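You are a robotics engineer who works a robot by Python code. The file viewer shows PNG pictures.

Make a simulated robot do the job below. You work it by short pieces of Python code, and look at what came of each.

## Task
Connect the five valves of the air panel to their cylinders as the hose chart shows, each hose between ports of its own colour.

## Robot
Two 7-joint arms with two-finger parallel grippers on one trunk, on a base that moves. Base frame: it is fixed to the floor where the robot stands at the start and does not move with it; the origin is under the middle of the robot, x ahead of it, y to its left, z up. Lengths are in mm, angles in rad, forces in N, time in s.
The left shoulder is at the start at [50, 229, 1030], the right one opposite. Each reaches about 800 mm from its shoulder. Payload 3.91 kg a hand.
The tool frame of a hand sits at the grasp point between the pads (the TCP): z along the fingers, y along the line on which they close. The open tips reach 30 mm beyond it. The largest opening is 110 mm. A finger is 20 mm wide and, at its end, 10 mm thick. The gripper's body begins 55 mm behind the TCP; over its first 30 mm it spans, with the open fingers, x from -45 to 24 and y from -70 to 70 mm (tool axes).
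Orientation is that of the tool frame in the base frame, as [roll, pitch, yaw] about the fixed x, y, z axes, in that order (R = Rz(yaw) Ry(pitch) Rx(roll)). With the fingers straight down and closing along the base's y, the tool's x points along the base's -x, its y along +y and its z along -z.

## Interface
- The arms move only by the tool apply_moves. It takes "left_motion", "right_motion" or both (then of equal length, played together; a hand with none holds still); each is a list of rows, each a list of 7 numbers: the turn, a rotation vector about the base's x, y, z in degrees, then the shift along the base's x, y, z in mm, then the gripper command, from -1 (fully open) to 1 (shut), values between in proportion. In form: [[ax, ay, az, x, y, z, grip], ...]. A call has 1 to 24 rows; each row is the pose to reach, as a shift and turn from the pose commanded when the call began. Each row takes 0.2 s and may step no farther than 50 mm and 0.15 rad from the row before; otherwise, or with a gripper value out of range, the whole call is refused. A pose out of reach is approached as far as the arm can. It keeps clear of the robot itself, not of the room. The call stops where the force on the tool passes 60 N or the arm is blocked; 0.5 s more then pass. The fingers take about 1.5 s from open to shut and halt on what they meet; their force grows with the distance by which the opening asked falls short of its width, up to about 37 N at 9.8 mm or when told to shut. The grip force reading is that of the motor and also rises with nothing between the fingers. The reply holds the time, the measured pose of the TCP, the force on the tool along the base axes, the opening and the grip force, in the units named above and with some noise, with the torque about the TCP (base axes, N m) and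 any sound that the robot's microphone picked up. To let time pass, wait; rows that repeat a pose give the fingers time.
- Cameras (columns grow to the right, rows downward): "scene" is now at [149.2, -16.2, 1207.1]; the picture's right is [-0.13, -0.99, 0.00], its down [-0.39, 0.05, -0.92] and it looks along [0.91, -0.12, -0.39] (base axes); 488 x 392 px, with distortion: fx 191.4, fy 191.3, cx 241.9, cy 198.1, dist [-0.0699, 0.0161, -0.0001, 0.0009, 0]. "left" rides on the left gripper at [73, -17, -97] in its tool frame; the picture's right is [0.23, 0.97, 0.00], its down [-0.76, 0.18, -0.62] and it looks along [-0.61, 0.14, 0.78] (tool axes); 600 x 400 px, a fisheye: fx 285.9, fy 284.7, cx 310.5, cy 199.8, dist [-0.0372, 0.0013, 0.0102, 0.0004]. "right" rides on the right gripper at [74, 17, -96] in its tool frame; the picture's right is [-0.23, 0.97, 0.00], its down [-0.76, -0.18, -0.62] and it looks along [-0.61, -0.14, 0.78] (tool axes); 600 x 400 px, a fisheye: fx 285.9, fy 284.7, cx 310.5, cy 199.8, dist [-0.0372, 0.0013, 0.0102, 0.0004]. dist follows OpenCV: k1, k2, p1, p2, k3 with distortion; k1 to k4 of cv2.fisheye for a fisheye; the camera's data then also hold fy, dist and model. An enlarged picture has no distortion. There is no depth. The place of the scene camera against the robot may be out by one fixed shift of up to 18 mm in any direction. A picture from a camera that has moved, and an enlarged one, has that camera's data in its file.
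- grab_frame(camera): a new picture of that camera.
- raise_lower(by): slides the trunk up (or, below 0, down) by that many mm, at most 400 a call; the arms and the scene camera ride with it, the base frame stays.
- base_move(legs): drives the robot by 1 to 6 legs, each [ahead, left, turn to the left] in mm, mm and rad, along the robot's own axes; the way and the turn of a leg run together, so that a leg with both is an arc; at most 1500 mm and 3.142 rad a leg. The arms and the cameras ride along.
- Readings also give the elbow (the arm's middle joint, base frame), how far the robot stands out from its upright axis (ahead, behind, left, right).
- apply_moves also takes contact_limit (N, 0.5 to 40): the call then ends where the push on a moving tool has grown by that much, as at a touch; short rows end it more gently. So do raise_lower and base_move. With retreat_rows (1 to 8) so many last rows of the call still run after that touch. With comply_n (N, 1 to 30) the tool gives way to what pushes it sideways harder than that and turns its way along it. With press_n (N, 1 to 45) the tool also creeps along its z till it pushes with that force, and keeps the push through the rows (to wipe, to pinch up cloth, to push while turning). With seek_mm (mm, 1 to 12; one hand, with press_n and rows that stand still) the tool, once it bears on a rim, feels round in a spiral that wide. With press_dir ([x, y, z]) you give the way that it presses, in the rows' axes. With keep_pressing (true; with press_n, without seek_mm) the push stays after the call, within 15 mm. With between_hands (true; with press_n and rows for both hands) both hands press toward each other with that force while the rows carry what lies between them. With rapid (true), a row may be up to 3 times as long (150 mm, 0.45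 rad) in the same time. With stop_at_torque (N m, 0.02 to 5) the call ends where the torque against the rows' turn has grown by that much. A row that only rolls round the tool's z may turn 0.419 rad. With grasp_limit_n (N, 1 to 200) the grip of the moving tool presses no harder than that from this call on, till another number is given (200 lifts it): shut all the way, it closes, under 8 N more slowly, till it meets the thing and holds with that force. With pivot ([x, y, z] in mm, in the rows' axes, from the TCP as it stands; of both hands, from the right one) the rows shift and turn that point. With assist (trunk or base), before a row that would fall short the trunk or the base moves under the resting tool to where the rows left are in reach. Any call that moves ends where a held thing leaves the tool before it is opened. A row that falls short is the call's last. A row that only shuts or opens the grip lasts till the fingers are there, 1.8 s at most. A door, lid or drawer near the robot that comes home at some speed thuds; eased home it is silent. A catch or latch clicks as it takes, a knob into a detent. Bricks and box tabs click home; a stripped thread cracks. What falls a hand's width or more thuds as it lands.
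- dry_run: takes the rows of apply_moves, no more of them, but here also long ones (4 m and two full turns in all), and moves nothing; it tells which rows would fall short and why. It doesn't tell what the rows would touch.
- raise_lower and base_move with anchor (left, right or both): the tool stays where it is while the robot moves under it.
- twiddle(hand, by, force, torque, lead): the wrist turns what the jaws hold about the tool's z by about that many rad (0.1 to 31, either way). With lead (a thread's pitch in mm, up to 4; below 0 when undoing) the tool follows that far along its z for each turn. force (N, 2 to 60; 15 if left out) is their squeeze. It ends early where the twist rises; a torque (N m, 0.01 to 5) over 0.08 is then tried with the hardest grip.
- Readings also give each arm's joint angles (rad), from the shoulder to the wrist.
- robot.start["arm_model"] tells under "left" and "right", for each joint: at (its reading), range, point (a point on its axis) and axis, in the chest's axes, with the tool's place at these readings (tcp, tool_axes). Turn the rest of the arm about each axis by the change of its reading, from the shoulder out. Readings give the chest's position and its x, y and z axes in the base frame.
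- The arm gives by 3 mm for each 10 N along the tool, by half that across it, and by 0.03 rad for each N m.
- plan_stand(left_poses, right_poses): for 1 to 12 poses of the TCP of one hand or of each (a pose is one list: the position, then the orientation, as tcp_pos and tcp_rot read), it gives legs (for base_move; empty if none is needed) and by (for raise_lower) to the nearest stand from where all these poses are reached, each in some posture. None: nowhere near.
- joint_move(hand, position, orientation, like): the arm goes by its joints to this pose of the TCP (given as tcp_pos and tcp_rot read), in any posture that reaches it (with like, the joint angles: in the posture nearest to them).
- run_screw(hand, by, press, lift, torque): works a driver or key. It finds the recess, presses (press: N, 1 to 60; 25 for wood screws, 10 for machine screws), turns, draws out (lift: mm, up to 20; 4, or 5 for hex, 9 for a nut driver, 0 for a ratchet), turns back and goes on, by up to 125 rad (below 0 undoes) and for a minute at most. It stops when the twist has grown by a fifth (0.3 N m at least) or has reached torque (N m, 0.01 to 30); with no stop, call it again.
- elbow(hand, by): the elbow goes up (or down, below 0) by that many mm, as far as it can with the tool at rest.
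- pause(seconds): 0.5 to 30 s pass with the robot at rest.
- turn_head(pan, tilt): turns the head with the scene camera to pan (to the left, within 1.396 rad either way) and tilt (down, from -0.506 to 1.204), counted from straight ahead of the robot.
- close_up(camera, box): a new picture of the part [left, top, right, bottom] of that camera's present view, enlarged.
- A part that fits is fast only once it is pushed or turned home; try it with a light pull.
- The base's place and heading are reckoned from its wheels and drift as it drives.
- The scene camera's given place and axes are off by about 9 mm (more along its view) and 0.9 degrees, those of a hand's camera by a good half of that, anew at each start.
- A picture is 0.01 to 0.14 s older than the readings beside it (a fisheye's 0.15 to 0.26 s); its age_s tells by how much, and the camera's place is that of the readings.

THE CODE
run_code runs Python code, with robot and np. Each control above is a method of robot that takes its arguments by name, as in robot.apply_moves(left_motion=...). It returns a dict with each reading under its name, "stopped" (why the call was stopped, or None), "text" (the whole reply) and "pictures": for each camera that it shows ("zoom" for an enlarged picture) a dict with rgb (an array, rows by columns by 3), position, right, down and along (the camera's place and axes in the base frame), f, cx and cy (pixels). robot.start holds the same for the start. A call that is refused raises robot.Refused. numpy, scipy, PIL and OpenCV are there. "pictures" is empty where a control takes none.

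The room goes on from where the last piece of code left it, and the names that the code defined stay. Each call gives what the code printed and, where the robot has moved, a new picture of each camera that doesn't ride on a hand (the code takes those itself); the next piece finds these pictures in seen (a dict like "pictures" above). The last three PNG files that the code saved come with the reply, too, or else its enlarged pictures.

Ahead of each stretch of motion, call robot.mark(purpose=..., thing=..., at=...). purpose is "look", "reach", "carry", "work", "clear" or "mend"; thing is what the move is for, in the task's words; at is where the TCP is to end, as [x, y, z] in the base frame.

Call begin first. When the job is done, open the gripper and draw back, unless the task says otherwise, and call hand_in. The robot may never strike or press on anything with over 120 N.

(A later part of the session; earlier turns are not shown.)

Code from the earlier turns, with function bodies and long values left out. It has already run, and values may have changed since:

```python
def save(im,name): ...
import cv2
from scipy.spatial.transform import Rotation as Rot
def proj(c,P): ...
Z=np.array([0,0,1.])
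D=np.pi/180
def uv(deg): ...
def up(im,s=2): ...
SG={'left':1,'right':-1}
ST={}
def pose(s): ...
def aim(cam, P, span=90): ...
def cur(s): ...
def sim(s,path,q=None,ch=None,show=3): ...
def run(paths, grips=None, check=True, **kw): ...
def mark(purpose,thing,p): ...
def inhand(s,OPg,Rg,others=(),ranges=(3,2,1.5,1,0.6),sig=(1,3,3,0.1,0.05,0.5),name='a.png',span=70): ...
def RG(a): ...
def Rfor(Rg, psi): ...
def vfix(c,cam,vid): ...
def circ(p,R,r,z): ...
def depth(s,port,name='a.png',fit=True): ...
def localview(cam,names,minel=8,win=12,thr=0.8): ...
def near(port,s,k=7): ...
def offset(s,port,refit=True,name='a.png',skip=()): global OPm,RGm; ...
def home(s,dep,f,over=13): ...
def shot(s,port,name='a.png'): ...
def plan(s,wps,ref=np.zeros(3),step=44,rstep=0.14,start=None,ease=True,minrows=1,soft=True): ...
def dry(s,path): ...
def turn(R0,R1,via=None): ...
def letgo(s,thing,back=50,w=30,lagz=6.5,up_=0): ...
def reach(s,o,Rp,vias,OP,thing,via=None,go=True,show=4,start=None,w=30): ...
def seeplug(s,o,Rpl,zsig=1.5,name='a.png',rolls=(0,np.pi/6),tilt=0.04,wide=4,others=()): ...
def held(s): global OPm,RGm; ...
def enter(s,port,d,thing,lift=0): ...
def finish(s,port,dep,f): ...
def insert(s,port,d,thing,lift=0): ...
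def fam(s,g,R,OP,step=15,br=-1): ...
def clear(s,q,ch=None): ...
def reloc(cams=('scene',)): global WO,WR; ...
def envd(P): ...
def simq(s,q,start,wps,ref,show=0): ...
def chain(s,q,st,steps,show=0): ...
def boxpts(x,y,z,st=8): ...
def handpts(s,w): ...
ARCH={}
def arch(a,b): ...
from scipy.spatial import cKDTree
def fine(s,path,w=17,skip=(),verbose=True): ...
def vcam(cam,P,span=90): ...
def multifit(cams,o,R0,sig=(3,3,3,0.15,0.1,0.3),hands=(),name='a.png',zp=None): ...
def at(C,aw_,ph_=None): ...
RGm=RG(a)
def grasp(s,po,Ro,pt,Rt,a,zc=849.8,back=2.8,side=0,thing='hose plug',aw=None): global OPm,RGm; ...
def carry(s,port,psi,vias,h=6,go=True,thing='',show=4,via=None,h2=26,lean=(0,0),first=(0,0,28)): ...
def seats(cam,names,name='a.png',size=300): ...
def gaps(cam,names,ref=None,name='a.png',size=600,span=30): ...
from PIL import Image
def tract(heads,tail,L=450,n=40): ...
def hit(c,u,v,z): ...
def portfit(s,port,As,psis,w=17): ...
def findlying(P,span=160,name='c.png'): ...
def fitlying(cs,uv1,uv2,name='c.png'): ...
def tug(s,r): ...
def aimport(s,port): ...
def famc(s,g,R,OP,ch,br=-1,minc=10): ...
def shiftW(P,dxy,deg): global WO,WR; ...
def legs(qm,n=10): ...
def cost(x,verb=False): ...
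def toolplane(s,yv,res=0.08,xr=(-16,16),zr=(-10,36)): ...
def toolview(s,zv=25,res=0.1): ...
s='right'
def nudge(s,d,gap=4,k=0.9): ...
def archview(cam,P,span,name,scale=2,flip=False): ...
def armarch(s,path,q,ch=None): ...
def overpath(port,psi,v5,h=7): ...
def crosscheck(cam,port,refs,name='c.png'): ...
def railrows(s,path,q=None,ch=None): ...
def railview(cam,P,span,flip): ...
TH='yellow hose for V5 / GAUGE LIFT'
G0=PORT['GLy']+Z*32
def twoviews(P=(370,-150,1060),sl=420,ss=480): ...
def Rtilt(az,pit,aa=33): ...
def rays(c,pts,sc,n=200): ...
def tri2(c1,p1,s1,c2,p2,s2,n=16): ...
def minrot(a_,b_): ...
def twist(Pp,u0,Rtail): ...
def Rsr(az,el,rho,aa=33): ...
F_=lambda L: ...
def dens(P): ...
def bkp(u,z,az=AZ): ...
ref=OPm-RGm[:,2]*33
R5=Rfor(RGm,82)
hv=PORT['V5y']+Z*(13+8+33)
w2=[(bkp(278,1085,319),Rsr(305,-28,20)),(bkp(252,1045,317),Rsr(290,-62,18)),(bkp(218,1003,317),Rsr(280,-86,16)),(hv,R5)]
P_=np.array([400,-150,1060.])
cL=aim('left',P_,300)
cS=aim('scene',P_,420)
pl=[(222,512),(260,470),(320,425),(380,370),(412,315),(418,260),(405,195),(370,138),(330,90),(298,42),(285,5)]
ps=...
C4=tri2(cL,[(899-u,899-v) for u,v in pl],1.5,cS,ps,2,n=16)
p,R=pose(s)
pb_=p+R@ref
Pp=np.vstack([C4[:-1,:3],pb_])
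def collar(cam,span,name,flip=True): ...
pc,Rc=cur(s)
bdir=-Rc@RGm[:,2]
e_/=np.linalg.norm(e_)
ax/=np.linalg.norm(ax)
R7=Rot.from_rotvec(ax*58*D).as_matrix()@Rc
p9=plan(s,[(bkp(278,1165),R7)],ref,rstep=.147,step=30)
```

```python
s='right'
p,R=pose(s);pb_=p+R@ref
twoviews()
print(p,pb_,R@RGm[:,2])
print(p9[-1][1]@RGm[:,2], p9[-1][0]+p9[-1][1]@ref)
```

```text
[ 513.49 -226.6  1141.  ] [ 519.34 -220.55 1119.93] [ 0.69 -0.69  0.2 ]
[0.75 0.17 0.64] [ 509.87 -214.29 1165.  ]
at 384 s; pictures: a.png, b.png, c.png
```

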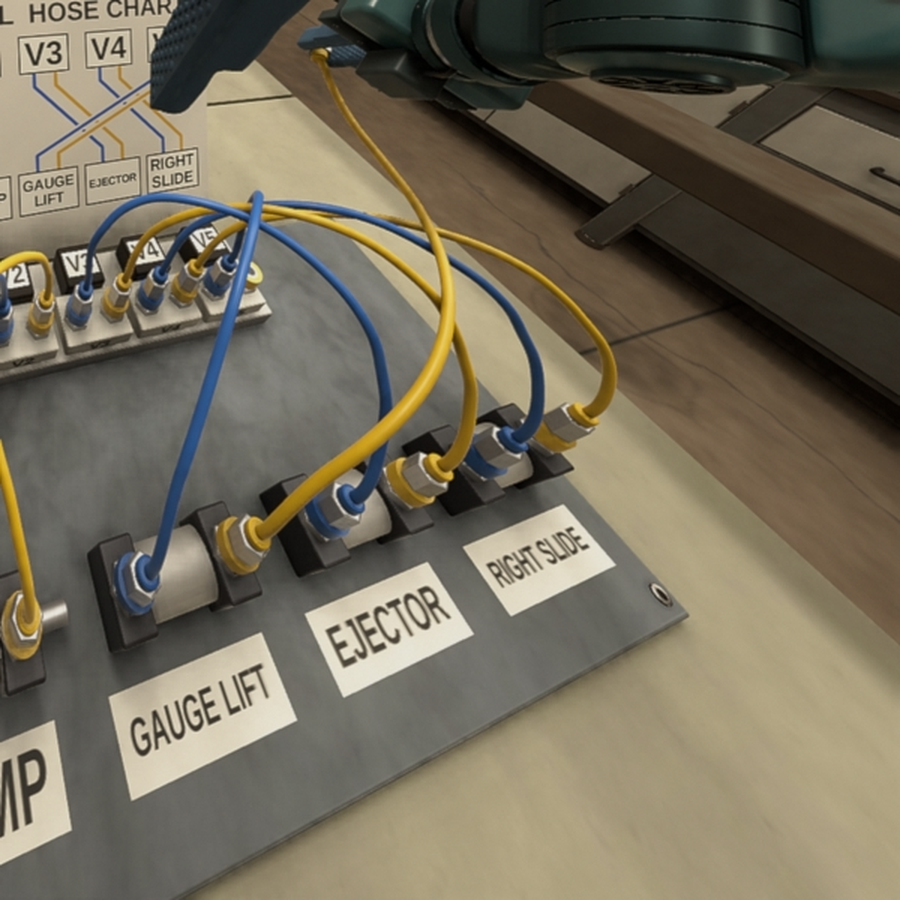

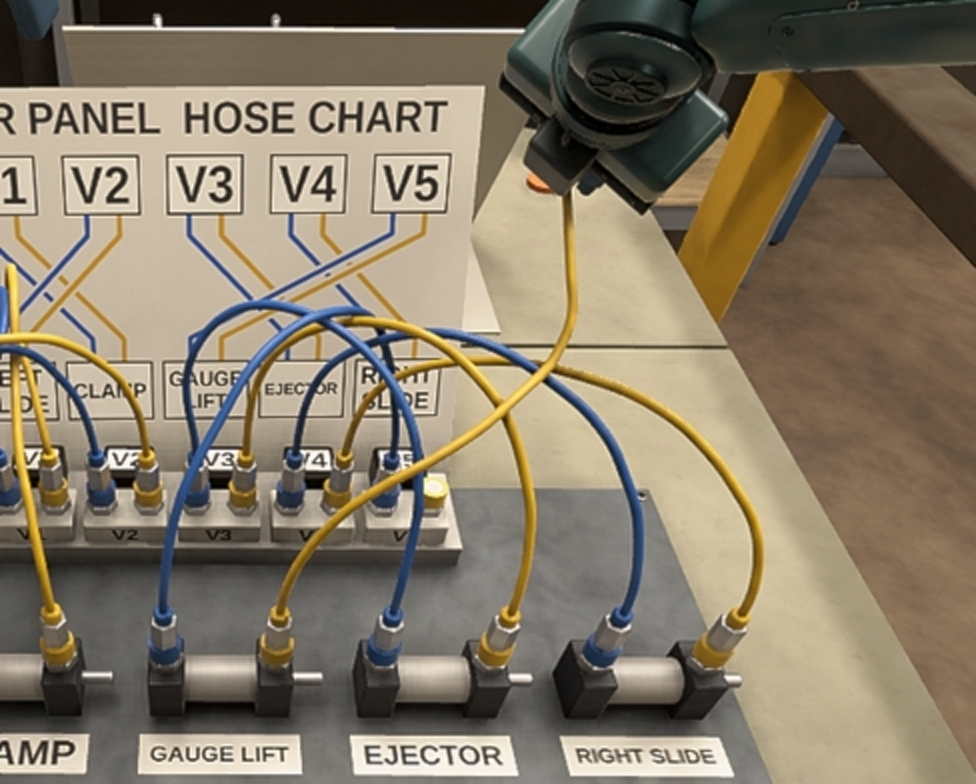

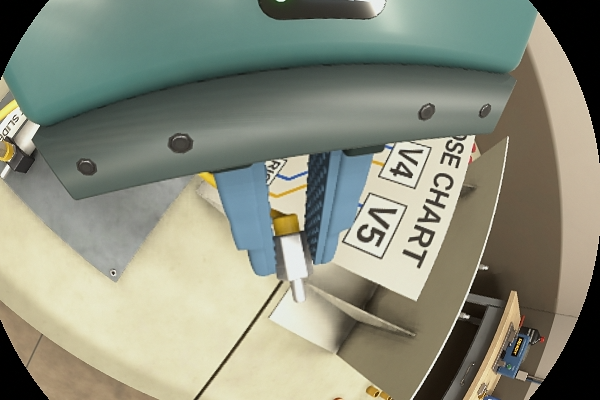

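```python
collar('right',70,'a.png');collar('left',110,'b.png')
sim(s,p9);armarch(s,p9,np.array(ST['right_joint angles']));dry(s,p9)
for pp,RR in p9: print(np.round(pp+RR@ref), np.round(RR@RGm[:,2],2), round(np.linalg.norm(pp+RR@ref-G0)))
```

```text
2 [ 509. -223. 1157.] [ 1.93  0.55 -2.22  1.48  0.79 -0.84 -1.21] [ 133. -371. 1366.] 0.0
5 [ 503. -217. 1175.] [ 1.97  0.65 -2.27  1.6   0.43 -0.68 -1.27] [ 116. -396. 1369.] 0.0
8 [ 499. -215. 1185.] [ 1.98  0.71 -2.28  1.63  0.22 -0.57 -1.33] [ 105. -411. 1365.] 0.0
9 [ 499. -215. 1185.] [ 1.98  0.71 -2.28  1.63  0.22 -0.57 -1.33] [ 105. -412. 1365.] 0.0
rows 10 clear {'table': 296, 'rail': 217, 'wall': 689, 'chart': 167, 'panel': 228, 'self': 99} err 0.0
   arm-arch []
DRY every row is in reach
[ 518. -221. 1124.] [ 0.73 -0.64  0.24] 334
[ 517. -220. 1130.] [ 0.78 -0.54  0.33] 336
[ 516. -219. 1136.] [ 0.81 -0.43  0.4 ] 337
[ 515. -218. 1142.] [ 0.83 -0.31  0.47] 339
[ 513. -217. 1148.] [ 0.83 -0.18  0.53] 341
[ 512. -216. 1154.] [ 0.81 -0.06  0.58] 343
[ 511. -215. 1161.] [0.78 0.07 0.62] 346
[ 510. -214. 1164.] [0.76 0.14 0.64] 347
[ 510. -214. 1165.] [0.75 0.16 0.64] 347
[ 510. -214. 1165.] [0.75 0.17 0.64] 347
at 384 s; pictures: scene, a.png, b.png
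```

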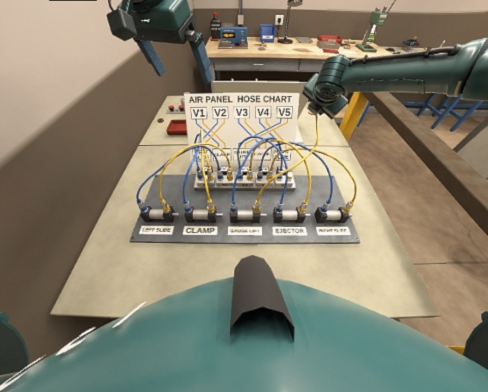

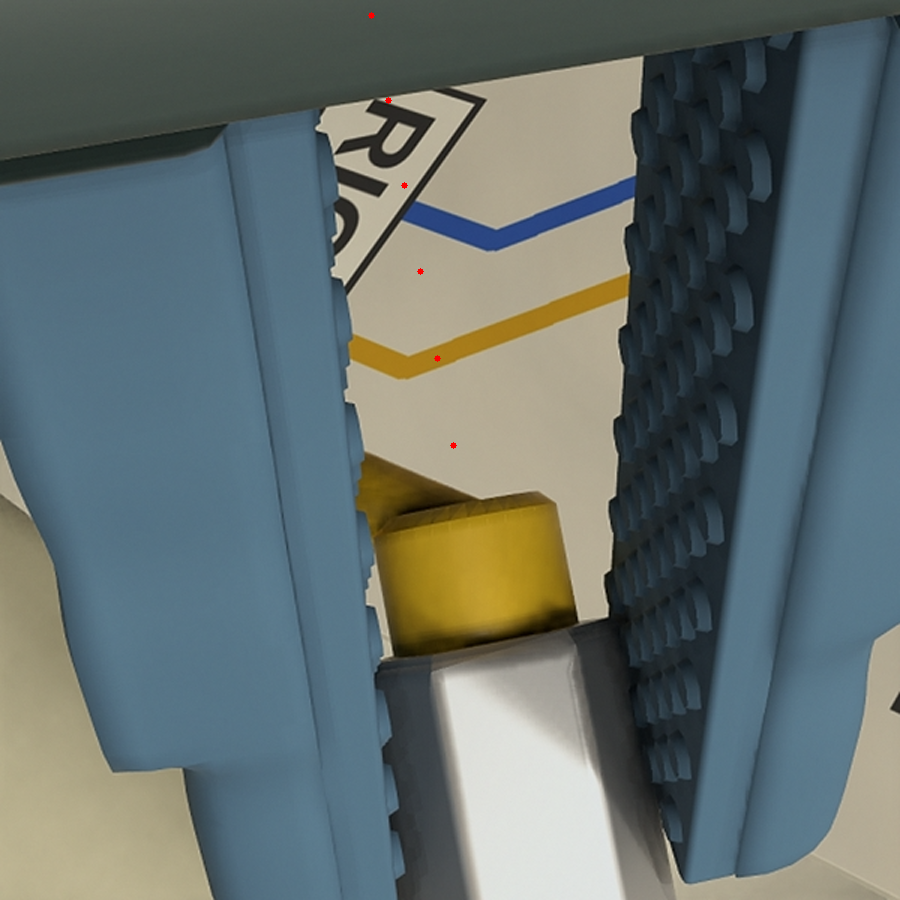

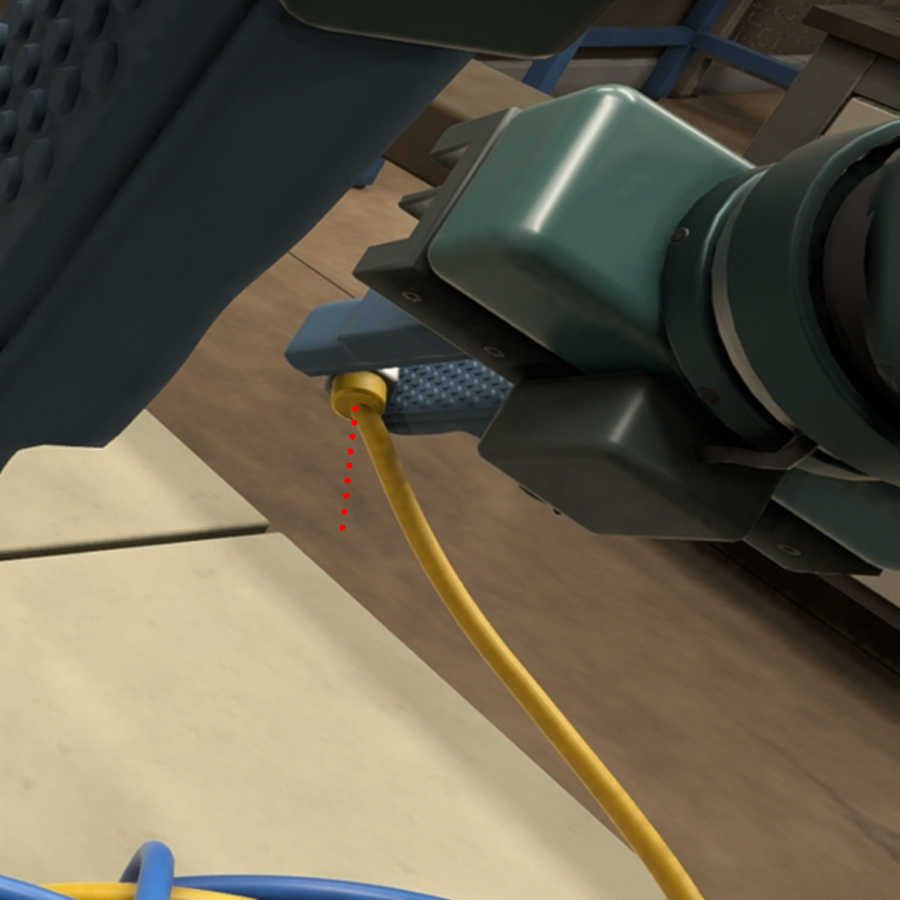

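```python
mark('mend',TH,p9[-1][0])
r=run({s:p9})
p,R=pose(s);pb_=p+R@ref
collar('right',70,'a.png');collar('left',110,'b.png')
c=aim('scene',np.array((400,-150,1080.)),480);save(up(c['rgb'],2),'c.png')
```

```text
right t 386.8 tcp [ 497.  -213.3 1185.1] F [-0.7  0.7 -1.7] w 17.1 gf 36.8 q [ 1.91  0.75 -2.17  1.64  0.26 -0.58 -1.45] el [ 102. -425. 1350.] ch [-175.7    7.8 1280.4] stop None
  >> right joints allow a turn about the tool's z of: [6.283, -1.92]
   err [-1.8  1.4  0.3] [ 0.42 -0.14  0.34]
at 387 s; pictures: scene, a.png, b.png, c.png
```

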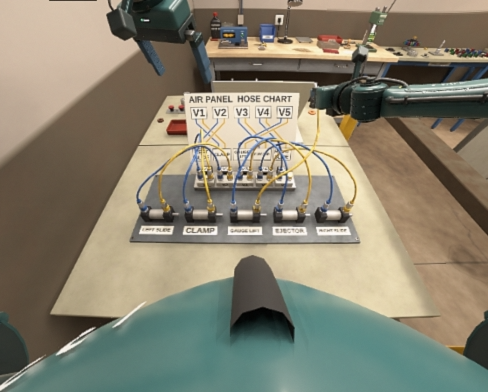

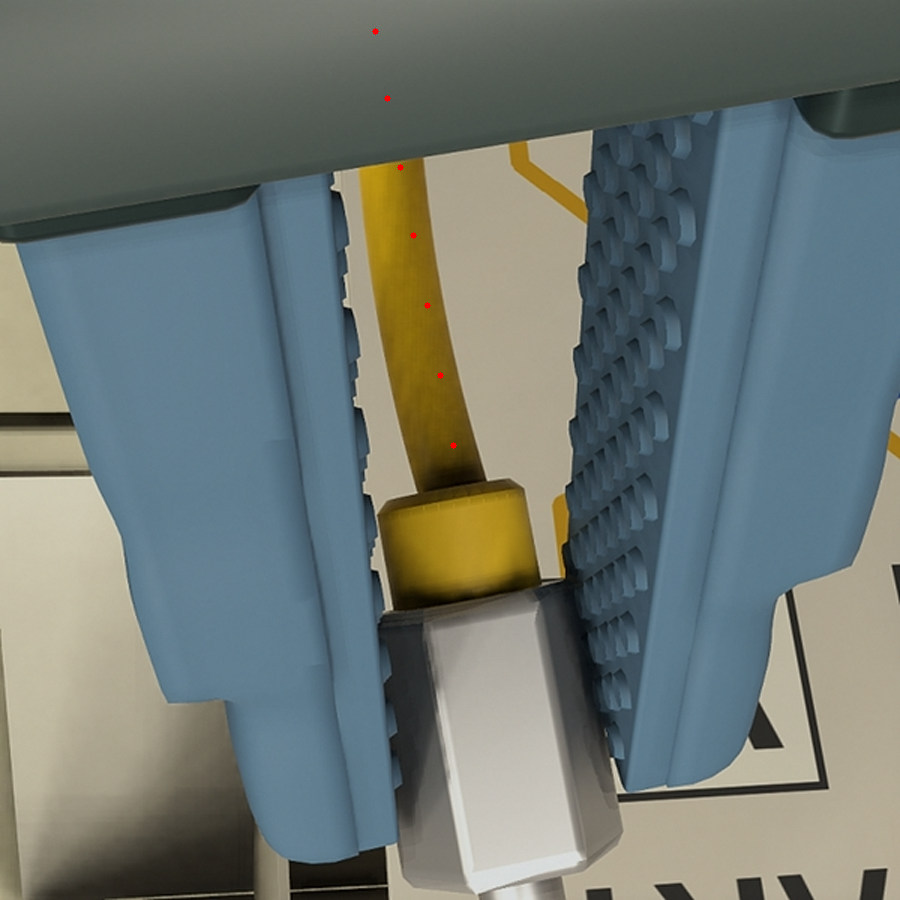

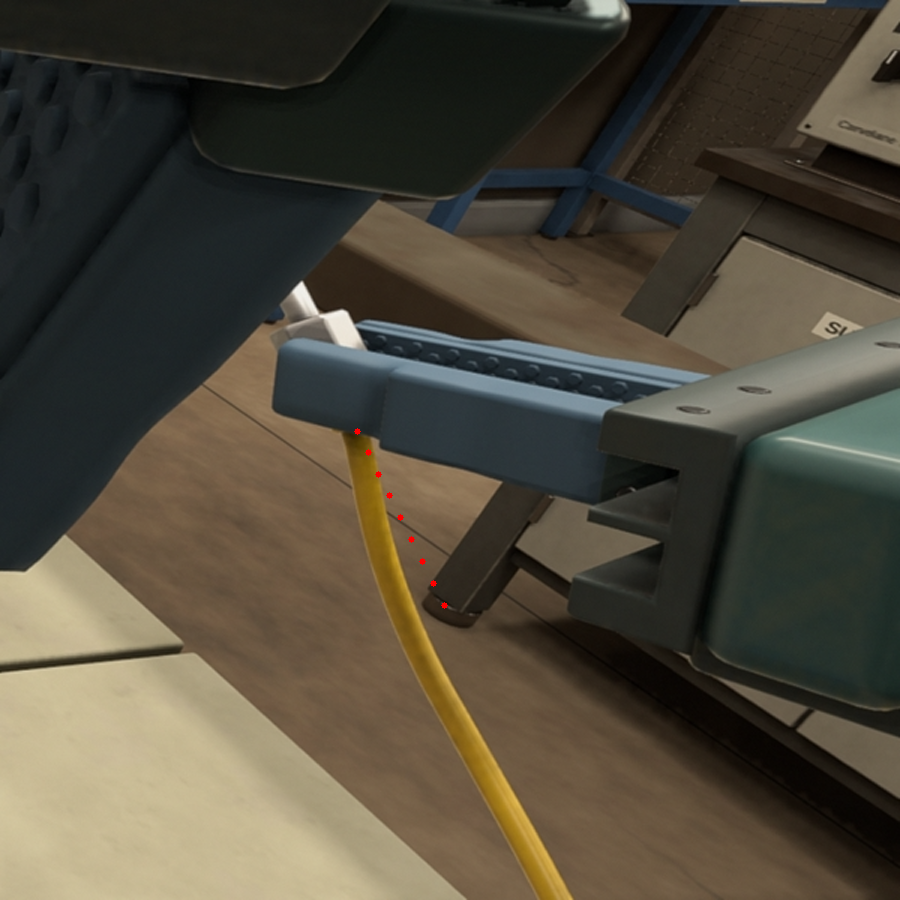

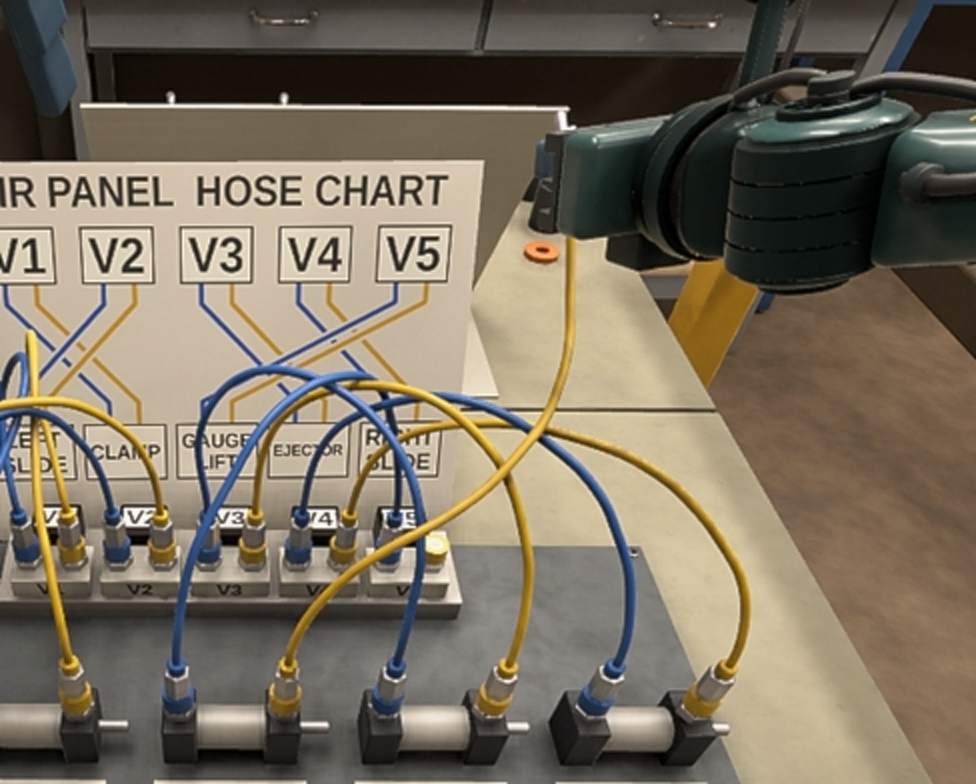

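```python
twoviews((400,-150,1080),460,480)
print({k:(v[0].round(),v[np.argmax(v[:,2])].round(),v[-1].round()) for k,v in ARCH.items()})
```

```text
{'V1y': (array([440., 123., 957.]), array([ 370.,  114., 1131.]), array([295., 106., 957.])), 'V1b': (array([440., 159., 957.]), array([ 370.,  169., 1131.]), array([296., 180., 957.])), 'V2b': (array([439.,  87., 957.]), array([ 370.,  202., 1074.]), array([297., 325., 957.])), 'V2y': (array([439.,  51., 957.]), array([ 370.,  148., 1090.]), array([296., 251., 957.])), 'V4y': (array([438., -94., 957.]), array([ 377., -214., 1074.]), array([ 291., -330.,  957.])), 'V4b': (array([438., -58., 957.]), array([ 379., -160., 1090.]), array([ 292., -256.,  957.])), 'V3y': (array([438., -22., 957.]), array([ 380., -108., 1104.]), array([ 292., -184.,  957.])), 'V3b': (array([439.,  14., 957.]), array([ 382.,  -54., 1115.]), array([ 293., -110.,  957.])), 'V5b': (array([ 437., -130.,  957.]), array([ 368.,  -50., 1104.]), array([294.,  35., 957.]))}
at 387 s; pictures: a.png, b.png, c.png
```

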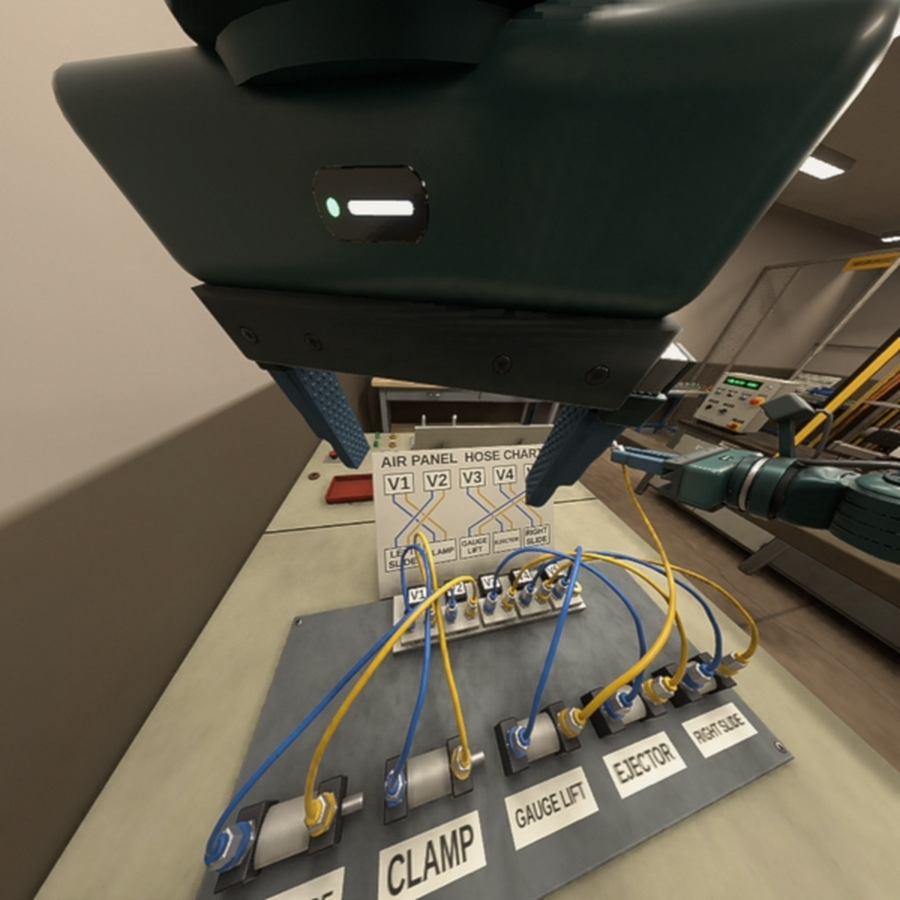

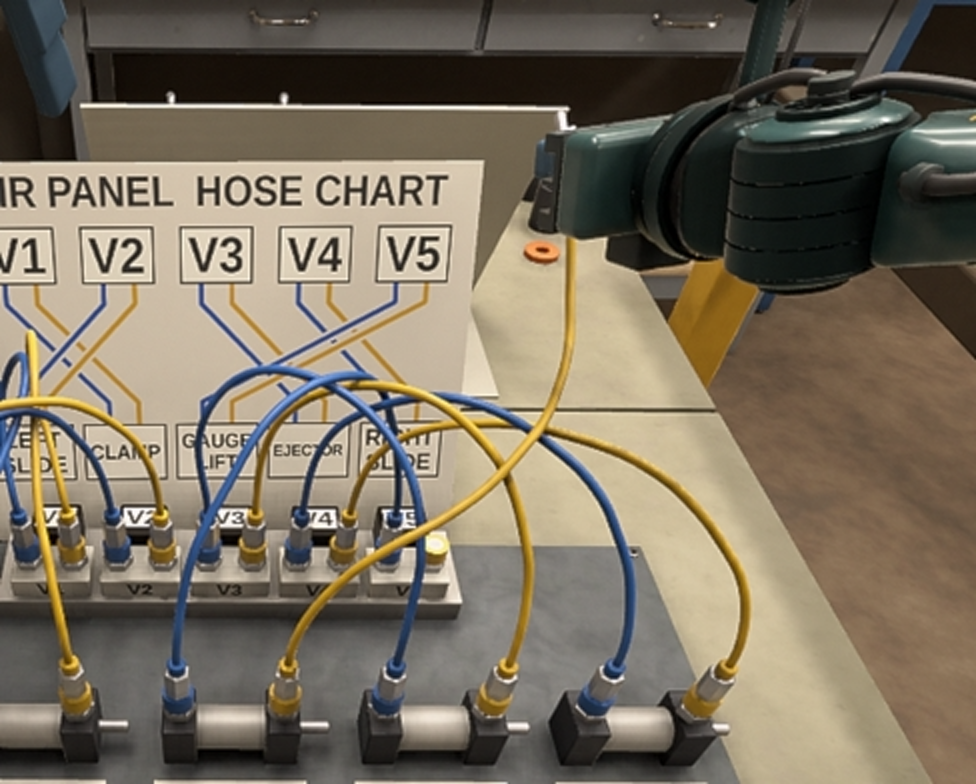

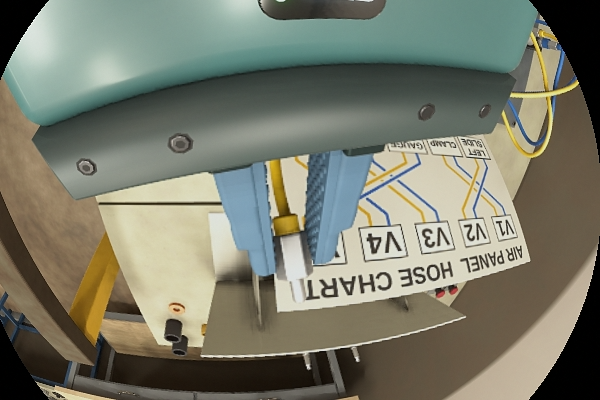

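```python
cL=aim('left',np.array((380,-150,1080.)),330);cS=aim('scene',np.array((400,-150,1080.)),380)
print(cL['rgb'].shape,cS['rgb'].shape)
save(cL['rgb'],'a.png');save(up(cS['rgb'],2),'b.png')
print(proj(cL,np.array([G0,pb_])),proj(cS,np.array([G0,pb_]))*2)
```

```text
(600, 600, 3) (392, 488, 3)
[[442.4  253.92]
 [383.68 605.42]] [[218.2  762.75]
 [609.78  98.78]]
at 387 s; pictures: a.png, b.png
```

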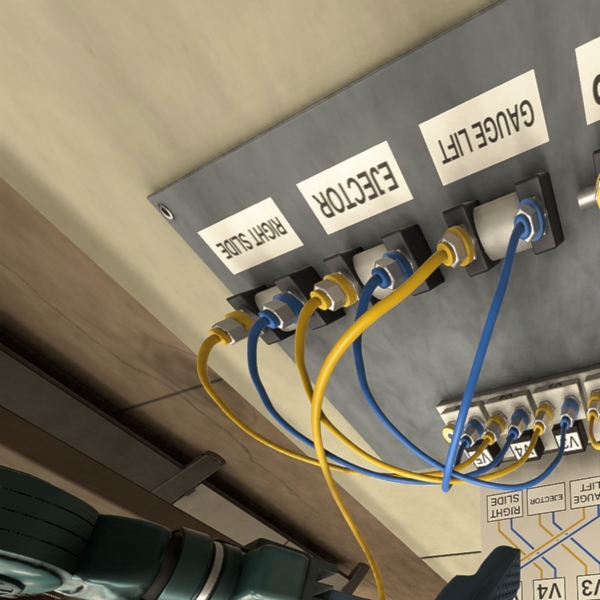

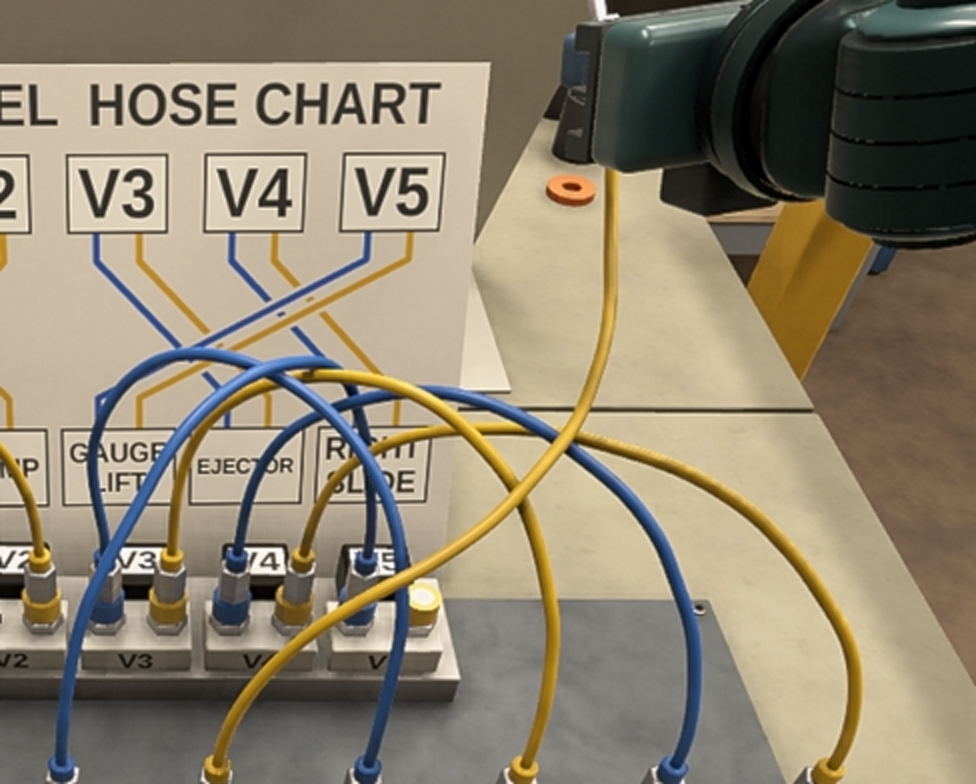

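```python
pS=[(217,760),(232,722),(270,672),(330,618),(400,581),(470,539),(520,495),(565,440),(594,385),(609,310),(612,240),(612,175)]
pL=[(443,254),(420,274),(390,300),(355,327),(330,360),(318,395),(318,440),(330,485),(350,523),(372,565),(383,600)]
H_=tri2(cS,pS,2,cL,pL,1,n=18)
AP=np.vstack(list(ARCH.values()));an=np.repeat(list(ARCH),[len(v) for v in ARCH.values()]);tr_=cKDTree(AP)
for h in H_:
    dd,j=tr_.query(h[:3]);rel=h[:3]-G0
    print(h.round(1),'u,v',round(rel@uv(321)),round(rel@uv(51)),an[j],round(dd))
PP=np.vstack([G0,H_[:,:3],pb_]);print(np.linalg.norm(np.diff(PP,axis=0),axis=1).sum())
```

```text
[294.  -38.7 958.5   0.2] u,v 0 1 V3b 72
[296.9 -44.6 985.3   0.1] u,v 6 -2 V3b 67
[ 300.3  -54.9 1006.3    0.3] u,v 15 -8 V3b 55
[ 303.5  -66.7 1023.8    0.2] u,v 25 -15 V3b 42
[ 305.9  -79.6 1039.2    0.3] u,v 35 -24 V3b 27
[ 309.5  -94.8 1048.7    0.3] u,v 47 -33 V3b 11
[ 314.7 -111.2 1055.4    0.2] u,v 61 -43 V3b 8
[ 321.7 -127.4 1061.4    0.1] u,v 77 -51 V3b 26
[ 330.  -143.  1067.6    0.1] u,v 93 -58 V3y 18
[ 342.7 -158.3 1072.9    0.2] u,v 113 -62 V3y 11
[ 356.1 -172.3 1079.4    0.1] u,v 132 -64 V4b 14
[ 370.5 -184.7 1087.     0.2] u,v 151 -65 V4b 8
[ 390.2 -197.2 1092.8    0. ] u,v 174 -62 V4y 20
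[ 410.9 -205.4 1100.     0. ] u,v 196 -55 V4y 37
[ 433.9 -211.9 1107.4    0.1] u,v 218 -46 V4y 60
[ 455.1 -215.6 1116.5    0.4] u,v 236 -35 V4y 82
[ 474.2 -217.2 1127.3    0.1] u,v 252 -25 V4y 103
[ 489.1 -216.9 1140.3    0. ] u,v 264 -15 V4y 122
399.8344196434226
at 387 s; pictures: none, as the robot has not moved
```

```python
import time
from scipy.optimize import least_squares,minimize
NS=16;LH=402.
def resamp(P,n=NS):
    t=np.r_[0,np.cumsum(np.linalg.norm(np.diff(P,axis=0),axis=1))];k=np.r_[True,np.diff(t)>1e-3]
    from scipy.interpolate import CubicSpline
    return CubicSpline(t[k],P[k])(np.linspace(0,t[-1],n+1))
def holo(T,u):
    for a,b in zip(T[:-1],T[1:]):
        u=u-(b@u)/(1+a@b)*(a+b)
    return u
def dense(A,n=160):return resamp(A,n)
APd=np.vstack([dense(v) for v in ARCH.values()]);trd=cKDTree(APd)
def rodE(x,pe,te,ue,tw0,gw,ke,gj,kc):
    P=np.vstack([G0,x.reshape(-1,3),pe]);E_=np.diff(P,axis=0);ln=np.linalg.norm(E_,axis=1);T=np.vstack([Z,E_/ln[:,None],te]);l=LH/NS
    k=np.ones(NS+1)/l;k[0]*=KE0;k[-1]*=ke
    cs=np.clip((T[1:]*T[:-1]).sum(1),-1,1);th=np.arccos(cs);E=0.5*(k*th**2).sum()
    f=-k*np.where(th>1e-6,th/np.maximum(np.sin(th),1e-6),1)
    gT=np.zeros_like(T);gT[1:]+=f[:,None]*T[:-1];gT[:-1]+=f[:,None]*T[1:]
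    u=holo(T,np.array([1.,0,0]));ang=np.arctan2(np.cross(u,ue)@te,u@ue);ang=tw0[1]+(ang-tw0[1]+np.pi)%(2*np.pi)-np.pi
    m=gj/LH*(ang-tw0[0]);E+=0.5*gj/LH*(ang-tw0[0])**2
    kb=2*np.cross(T[:-1],T[1:])/(1+cs)[:,None];gT[1:-1]+=m*0.5*(kb[:-1]+kb[1:])*SG
    t=T[1:-1];g=gT[1:-1];gE=(g-(g*t).sum(1)[:,None]*t)/ln[:,None]
    ks=2e-3;E+=0.5*ks*((ln-l)**2).sum();gE+=ks*(ln-l)[:,None]*t
    gP=np.zeros_like(P);gP[1:]+=gE;gP[:-1]-=gE
    E+=gw*l*(P[1:-1,2]-950).sum();gP[1:-1,2]+=gw*l
    if kc:
        w=np.linspace(0,1,9)[:-1];Q=(P[:-1,None]*(1-w)[None,:,None]+P[1:,None]*w[None,:,None]).reshape(-1,3)
        dd,j=trd.query(Q,distance_upper_bound=9);h=np.isfinite(dd)
        if h.any():
            pen=9-dd[h];E+=0.5*kc*(pen**2).sum();gq=np.zeros_like(Q);gq[h]=-kc*pen[:,None]*(Q[h]-APd[j[h]])/np.maximum(dd[h],1e-6)[:,None];gq=gq.reshape(NS,8,3)
            gP[:-1]+=(gq*(1-w)[None,:,None]).sum(1);gP[1:]+=(gq*w[None,:,None]).sum(1)
    rodE.ang=ang;rodE.th=th
    return E*1e4,gP[1:-1].ravel()*1e4
KE0=1.5;SG=1
X0=resamp(PP);Rp_=R@RGm
x=X0[1:-1].ravel();args=(pb_,Rp_[:,2],Rp_[:,0],[0.7,0.],1e-7,1.5,0.7,0)
for SG in(1,-1):
    E,g=rodE(x,*args);dx=np.random.randn(len(x))*1e-4;print(SG,(rodE(x+dx,*args)[0]-rodE(x-dx,*args)[0])/2,g@dx)
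print(rodE.ang/D,(rodE.th/D).round())
```

```text
1 0.0002738107457105343 0.00027381075671384527
-1 0.0014054198770310222 0.0014098733078509566
45.45939040665659 [10. 18.  8.  9. 22. 10.  8. 11.  8. 11. 11.  7.  8.  9. 15. 13. 13.]
at 387 s; pictures: none, as the robot has not moved
```

```python
SG=1
def solve(X,pe,Rp,tw,gw,ke=1.5,gj=0.7,kc=2e-4,it=1500):
    r_=minimize(rodE,X[1:-1].ravel(),args=(pe,Rp[:,2],Rp[:,0],tw,gw,ke,gj,kc),jac=True,method='L-BFGS-B',options=dict(maxiter=it,maxcor=30,ftol=1e-13,gtol=1e-6))
    rodE(r_.x,pe,Rp[:,2],Rp[:,0],tw,gw,ke,gj,kc);return np.vstack([G0,r_.x.reshape(-1,3),pe]),rodE.ang
a0=45.46*D
t0=time.time()
for gw in(0.5e-7,2e-7,5e-7,10e-7):
  for dt in(-180,-90,0,90,180):
    X,an_=solve(X0,pb_,Rp_,[a0-dt*D,a0],gw)
    print(gw,dt,'rms',np.sqrt(((X-X0)**2).sum(1).mean()).round(1),'mid',X[8].round(),X0[8].round(),'th',(rodE.th/D).round()[[0,1,-3,-2,-1]],round(time.time()-t0,1))
```

```text
5e-08 -180 rms 5.7 mid [ 348. -162. 1076.] [ 349. -166. 1076.] th [ 9. 13.  7.  5.  2.] 0.5
5e-08 -90 rms 5.6 mid [ 347. -165. 1074.] [ 349. -166. 1076.] th [ 9. 14.  6.  5.  2.] 1.1
5e-08 0 rms 5.6 mid [ 347. -165. 1074.] [ 349. -166. 1076.] th [ 9. 14.  6.  5.  2.] 1.4
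5e-08 90 rms 5.9 mid [ 346. -167. 1073.] [ 349. -166. 1076.] th [ 9. 14.  6.  5.  2.] 1.7
5e-08 180 rms 6.1 mid [ 346. -167. 1073.] [ 349. -166. 1076.] th [ 9. 14.  6.  5.  2.] 2.0
2e-07 -180 rms 5.5 mid [ 348. -164. 1075.] [ 349. -166. 1076.] th [ 9. 14.  7.  5.  2.] 2.4
2e-07 -90 rms 5.6 mid [ 347. -165. 1074.] [ 349. -166. 1076.] th [ 9. 14.  7.  5.  2.] 2.8
2e-07 0 rms 5.8 mid [ 347. -166. 1074.] [ 349. -166. 1076.] th [ 9. 14.  6.  5.  2.] 3.1
2e-07 90 rms 6.2 mid [ 346. -167. 1073.] [ 349. -166. 1076.] th [ 9. 14.  6.  5.  2.] 3.5
2e-07 180 rms 6.7 mid [ 346. -169. 1072.] [ 349. -166. 1076.] th [10. 15.  6.  5.  2.] 3.9
5e-07 -180 rms 5.5 mid [ 348. -165. 1074.] [ 349. -166. 1076.] th [ 9. 14.  7.  5.  2.] 4.3
5e-07 -90 rms 6.0 mid [ 347. -167. 1073.] [ 349. -166. 1076.] th [10. 15.  6.  4.  2.] 4.6
5e-07 0 rms 7.0 mid [ 346. -169. 1072.] [ 349. -166. 1076.] th [10. 15.  6.  4.  2.] 5.0
5e-07 90 rms 8.1 mid [ 346. -172. 1070.] [ 349. -166. 1076.] th [11. 16.  6.  4.  2.] 5.2
5e-07 180 rms 8.9 mid [ 346. -173. 1069.] [ 349. -166. 1076.] th [11. 16.  6.  4.  2.] 5.5
1e-06 -180 rms 9.4 mid [ 347. -172. 1067.] [ 349. -166. 1076.] th [12. 17.  6.  4.  2.] 5.9
1e-06 -90 rms 10.6 mid [ 346. -174. 1066.] [ 349. -166. 1076.] th [12. 18.  6.  4.  2.] 6.4
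1e-06 0 rms 11.6 mid [ 346. -176. 1066.] [ 349. -166. 1076.] th [13. 18.  6.  4.  2.] 6.9
1e-06 90 rms 11.6 mid [ 346. -176. 1066.] [ 349. -166. 1076.] th [13. 18.  5.  4.  2.] 7.3
1e-06 180 rms 11.7 mid [ 346. -176. 1065.] [ 349. -166. 1076.] th [13. 18.  5.  4.  2.] 7.6
at 387 s; pictures: none, as the robot has not moved
```

```python
cL0=aim('left',np.array((370,-150,1060.)),420);cS0=aim('scene',np.array((370,-150,1060.)),480)
kk=900/cL0['rgb'].shape[1];print(cL0['rgb'].shape,proj(cS0,G0)*2,900-proj(cL0,G0)*kk)
pL0=900-np.array([(262,533),(300,493),(345,460),(390,422),(425,380),(443,335),(446,290),(436,240),(412,195),(380,155),(350,118),(330,85),(320,58)],float)
pS0=[(281,608),(292,568),(320,528),(370,491),(430,460),(490,421),(535,383),(562,345),(572,305),(571,250),(569,195)]
H0=tri2(cS0,pS0,2,cL0,pL0,kk,n=18);pb0=np.array([519.34,-220.55,1119.93])
print(H0.round(1));PP0=np.vstack([G0,H0[1:,:3],pb0]);print(np.linalg.norm(np.diff(PP0,axis=0),axis=1).sum())
X00=resamp(PP0);R00=Rsr(316,10,22);Rp0=R00@RGm
rodE(X00[1:-1].ravel(),pb0,Rp0[:,2],Rp0[:,0],[0,a0],1e-7,1,.7,0);a00=rodE.ang;print('ang',a00/D,(rodE.th/D).round())
for ke in(1.5,0.3,0.02):
 for gw in(0.5e-7,2e-7,5e-7):
  for dt in(-120,0,120):
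    X,an_=solve(X00,pb0,Rp0,[a0-dt*D,a00],gw,ke)
    print(ke,gw,dt,'rms',np.sqrt(((X-X00)**2).sum(1).mean()).round(1),'mid',X[8].round(),X00[8].round(),'th',(rodE.th/D).round()[[0,1,-3,-2,-1]])
print(R.round(2),R5.round(2))
```

```text
(600, 600, 3) [[280.87 611.07]] [[262.64 534.21]]
[[ 294.6  -39.3  958.8    0.2]
 [ 298.2  -42.4  985.4    0.1]
 [ 301.3  -49.4 1007.9    0.1]
 [ 303.3  -60.1 1026.7    0.3]
 [ 306.1  -73.3 1040.1    0.1]
 [ 309.3  -87.7 1050.4    0.2]
 [ 313.5 -103.3 1057.5    0.4]
 [ 319.  -118.8 1063.6    0.1]
 [ 326.3 -134.  1069.6    0.3]
 [ 336.2 -149.6 1074.3    0.3]
 [ 348.3 -165.6 1078.2    0.2]
 [ 363.3 -181.1 1081.9    0.4]
 [ 383.3 -196.5 1084.9    0.2]
 [ 410.9 -209.8 1085.9    0.2]
 [ 443.1 -219.5 1086.7    0.2]
 [ 474.5 -226.2 1089.7    0.1]
 [ 498.9 -229.2 1097.9    0.3]
 [ 516.5 -228.9 1110.2    0.1]]
408.72749555850214
ang 27.651105368414033 [10. 11. 14. 18. 15.  9.  9.  9.  8. 10. 12.  8.  4.  8. 14. 43. 77.]
1.5 5e-08 -120 rms 27.4 mid [ 344. -138. 1082.] [ 348. -166. 1078.] th [ 6.  8.  7. 10.  8.]
1.5 5e-08 0 rms 26.3 mid [ 342. -142. 1081.] [ 348. -166. 1078.] th [ 5.  9.  7. 10.  7.]
1.5 5e-08 120 rms 26.3 mid [ 342. -143. 1080.] [ 348. -166. 1078.] th [5. 9. 7. 9. 7.]
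1.5 2e-07 -120 rms 27.2 mid [ 344. -139. 1082.] [ 348. -166. 1078.] th [6. 8. 6. 9. 8.]
1.5 2e-07 0 rms 26.3 mid [ 342. -142. 1081.] [ 348. -166. 1078.] th [6. 9. 7. 9. 7.]
1.5 2e-07 120 rms 26.2 mid [ 342. -143. 1080.] [ 348. -166. 1078.] th [5. 9. 7. 9. 7.]
1.5 5e-07 -120 rms 27.2 mid [ 343. -140. 1081.] [ 348. -166. 1078.] th [7. 9. 7. 9. 8.]
1.5 5e-07 0 rms 26.2 mid [ 342. -143. 1080.] [ 348. -166. 1078.] th [ 6. 10.  7.  9.  7.]
1.5 5e-07 120 rms 25.6 mid [ 341. -146. 1078.] [ 348. -166. 1078.] th [ 6. 10.  7.  9.  7.]
0.3 5e-08 -120 rms 22.9 mid [ 344. -140. 1082.] [ 348. -166. 1078.] th [ 5.  7.  2.  4. 22.]
0.3 5e-08 0 rms 23.4 mid [ 343. -141. 1082.] [ 348. -166. 1078.] th [ 5.  8.  2.  4. 21.]
0.3 5e-08 120 rms 22.7 mid [ 342. -143. 1080.] [ 348. -166. 1078.] th [ 4.  8.  4.  5. 20.]
0.3 2e-07 -120 rms 23.8 mid [ 344. -139. 1083.] [ 348. -166. 1078.] th [ 5.  7.  2.  4. 22.]
0.3 2e-07 0 rms 22.7 mid [ 342. -142. 1080.] [ 348. -166. 1078.] th [ 5.  8.  3.  4. 21.]
0.3 2e-07 120 rms 18.5 mid [ 339. -153. 1073.] [ 348. -166. 1078.] th [ 5. 11.  4.  5. 23.]
0.3 5e-07 -120 rms 23.5 mid [ 344. -140. 1082.] [ 348. -166. 1078.] th [ 5.  8.  2.  4. 22.]
0.3 5e-07 0 rms 18.0 mid [ 340. -153. 1073.] [ 348. -166. 1078.] th [ 6. 11.  3.  5. 24.]
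0.3 5e-07 120 rms 19.0 mid [ 339. -155. 1072.] [ 348. -166. 1078.] th [ 6. 12.  4.  5. 23.]
0.02 5e-08 -120 rms 11.8 mid [ 345. -159. 1075.] [ 348. -166. 1078.] th [ 6. 11.  6.  3. 47.]
0.02 5e-08 0 rms 10.5 mid [ 344. -160. 1074.] [ 348. -166. 1078.] th [ 5. 11.  5.  2. 47.]
0.02 5e-08 120 rms 10.8 mid [ 343. -158. 1074.] [ 348. -166. 1078.] th [ 5. 11.  5.  3. 43.]
0.02 2e-07 -120 rms 11.3 mid [ 344. -160. 1075.] [ 348. -166. 1078.] th [ 6. 11.  5.  3. 48.]
0.02 2e-07 0 rms 10.0 mid [ 344. -160. 1074.] [ 348. -166. 1078.] th [ 5. 11.  5.  2. 46.]
0.02 2e-07 120 rms 9.5 mid [ 343. -162. 1073.] [ 348. -166. 1078.] th [ 5. 12.  6.  3. 46.]
0.02 5e-07 -120 rms 10.7 mid [ 343. -165. 1072.] [ 348. -166. 1078.] th [ 7. 13.  5.  3. 48.]
0.02 5e-07 0 rms 9.6 mid [ 343. -162. 1073.] [ 348. -166. 1078.] th [ 6. 12.  5.  2. 47.]
0.02 5e-07 120 rms 9.1 mid [ 344. -162. 1073.] [ 348. -166. 1078.] th [ 6. 12.  6.  4. 47.]
[[ 0.29  0.17  0.94]
 [ 0.11 -0.98  0.14]
 [ 0.95  0.06 -0.31]] [[-0.07 -0.99  0.12]
 [-0.52  0.14  0.84]
 [-0.85 -0.   -0.53]]
at 387 s; pictures: 1938_zoom.png, 1940_zoom.png
```

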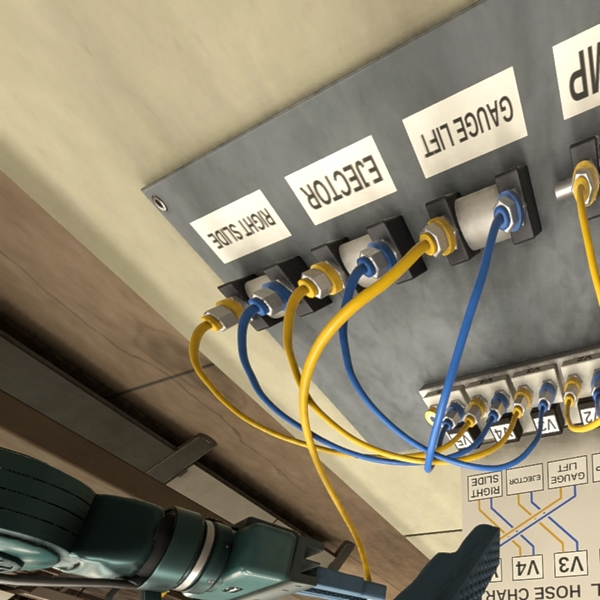

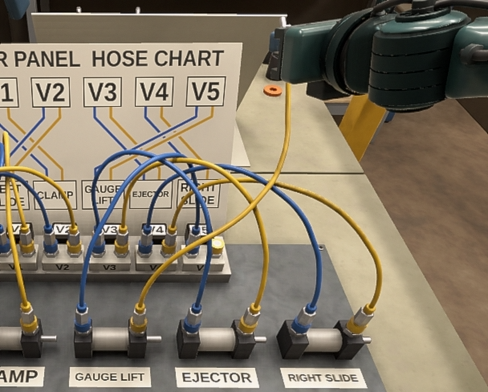

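```python
def simrod(path,X,dt,gw,ke,ang=a0,sub=1):
    out=[];tw0=a0-dt*D
    for pp,RR in path:
        pe=pp+RR@ref;Rp=RR@RGm
        X=X+np.linspace(0,1,NS+1)[:,None]**2*(pe-X[-1])
        X,ang=solve(X,pe,Rp,[tw0,ang],gw,ke,it=600);out.append((X,rodE.th/D,ang))
    return out
def uvz(P):rel=P-G0;return np.array([rel@uv(318.5),rel@uv(48.5),P[2]])
def report(path,cases,every=3):
    for dt,gw,ke in cases:
        o=simrod(path,X0,dt,gw,ke)
        print((dt,gw,ke),'v',[int(uvz(x[0][8])[1]) for x in o[::every]],'end',[int(x[1][-1]) for x in o[::every]],'final top',uvz(o[-1][0][np.argmax(o[-1][0][:,2])]).round(),'tw',round((o[-1][2]-a0)/D))
    return o
cases=[(0,1e-7,1.5),(0,4e-7,1.5),(120,4e-7,1.5),(-120,4e-7,1.5),(0,1e-7,0.1),(0,4e-7,0.1)]
def stemR(Rr):
    d=Rr@RGm[:,2];return round(np.arctan2(d[1],d[0])/D%360),round(np.arcsin(d[2])/D)
print([stemR(w[1]) for w in w2],stemR(R00),stemR(R))
wA=[(bkp(255,1205),Rsr(318,8,22)),(bkp(232,1175),w2[0][1]),(bkp(222,1105),w2[1][1]),(bkp(212,1035),w2[2][1]),(hv,R5)]
pA=plan(s,wA,ref,rstep=.147,step=30);print(len(pA));t0=time.time();o=report(pA,cases);print(time.time()-t0)
```

```text
[(304, -27), (289, -61), (273, -85), (82, -90)] (315, 11) (13, 40)
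24
(0, 1e-07, 1.5) v [-57, -52, -49, -58, -71, -83, -81, -19] end [1, 7, 14, 16, 19, 19, 11, 2] final top [  69.  -18. 1106.] tw 54
(0, 4e-07, 1.5) v [-59, -53, -51, -59, -72, -85, -85, -21] end [1, 7, 14, 18, 21, 20, 12, 2] final top [  69.  -21. 1104.] tw 54
(120, 4e-07, 1.5) v [-60, -54, -49, -52, -57, -80, -68, -29] end [1, 7, 14, 18, 20, 26, 25, 11] final top [  60.  -27. 1108.] tw 47
(-120, 4e-07, 1.5) v [-57, -52, -51, -62, -74, -84, -87, -67] end [1, 8, 15, 19, 23, 22, 13, 11] final top [ 169.  -59. 1083.] tw 97
(0, 1e-07, 0.1) v [-57, -52, -52, -69, -83, -95, -86, -66] end [3, 21, 47, 77, 100, 92, 59, 54] final top [  57.   -5. 1115.] tw 55
(0, 4e-07, 0.1) v [-58, -52, -55, -71, -87, -98, -89, -82] end [4, 22, 47, 77, 99, 92, 59, 66] final top [ 143.  -71. 1073.] tw 71
50.95909595489502
at 387 s; pictures: none, as the robot has not moved
```

```python
from PIL import ImageDraw
def draw(Xs,name='a.png'):
    im=Image.new('RGB',(1500,560),'white');d=ImageDraw.Draw(im)
    views=[lambda P:(250+ -(P[1]+130)*1.3,500-(P[0]-270)*1.6),lambda P:(540+((P-G0)@uv(318.5))*1.4,540-(P[2]-940)*1.6),lambda P:(1250-((P-G0)@uv(48.5))*1.4,540-(P[2]-940)*1.6)]
    for f in views:
        for k,v in ARCH.items():
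            if k[1] in'345':d.line([f(P) for P in v],fill=(0,0,255) if k[2]=='b' else(200,160,0),width=3)
        for i,X in enumerate(Xs):d.line([f(P) for P in X],fill=(int(255*i/max(1,len(Xs)-1)),int(160*(1-i/max(1,len(Xs)-1))),0),width=2)
    im.save(name)
o=simrod(pA,X0,0,1e-7,1.5)
draw([x[0] for x in o[::3]]+[o[-1][0]])
X=o[7][0];print(X.round());print(trd.query(resamp(X,100))[0].round(0))
pe=pA[7][0]+pA[7][1]@ref;X2,_=solve(X,pe,pA[7][1]@RGm,[a0,o[7][2]],1e-7,1.5,it=10000);print(np.abs(X2-X).max())
```

```text
[[ 294.  -39.  957.]
 [ 292.  -44.  981.]
 [ 291.  -56. 1003.]
 [ 292.  -73. 1021.]
 [ 296.  -94. 1036.]
 [ 305. -115. 1046.]
 [ 319. -134. 1054.]
 [ 337. -150. 1061.]
 [ 357. -162. 1070.]
 [ 377. -170. 1083.]
 [ 395. -173. 1100.]
 [ 410. -173. 1120.]
 [ 424. -172. 1141.]
 [ 438. -172. 1162.]
 [ 453. -175. 1181.]
 [ 471. -184. 1196.]
 [ 490. -198. 1204.]]
[ 71.  71.  71.  70.  69.  68.  67.  66.  64.  62.  60.  58.  56.  54.  51.  49.  46.  43.  40.  37.  34.  31.  28.  25.  21.  18.  15.  13.  11.   9.   9.
  11.  13.  15.  19.  22.  25.  28.  32.  29.  26.  23.  21.  19.  18.  17.  18.  19.  20.  23.  25.  22.  19.  16.  13.  10.   9.   9.  10.  12.  15.  18.
  21.  24.  28.  31.  35.  38.  42.  45.  49.  53.  56.  60.  64.  67.  71.  75.  79.  83.  87.  90.  94.  98. 102. 106. 110. 114. 118. 122. 126. 130. 134.
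 138. 142. 145. 149. 152. 156. 159. 162.]
3.751665644813329e-12
at 387 s; pictures: a.png
```

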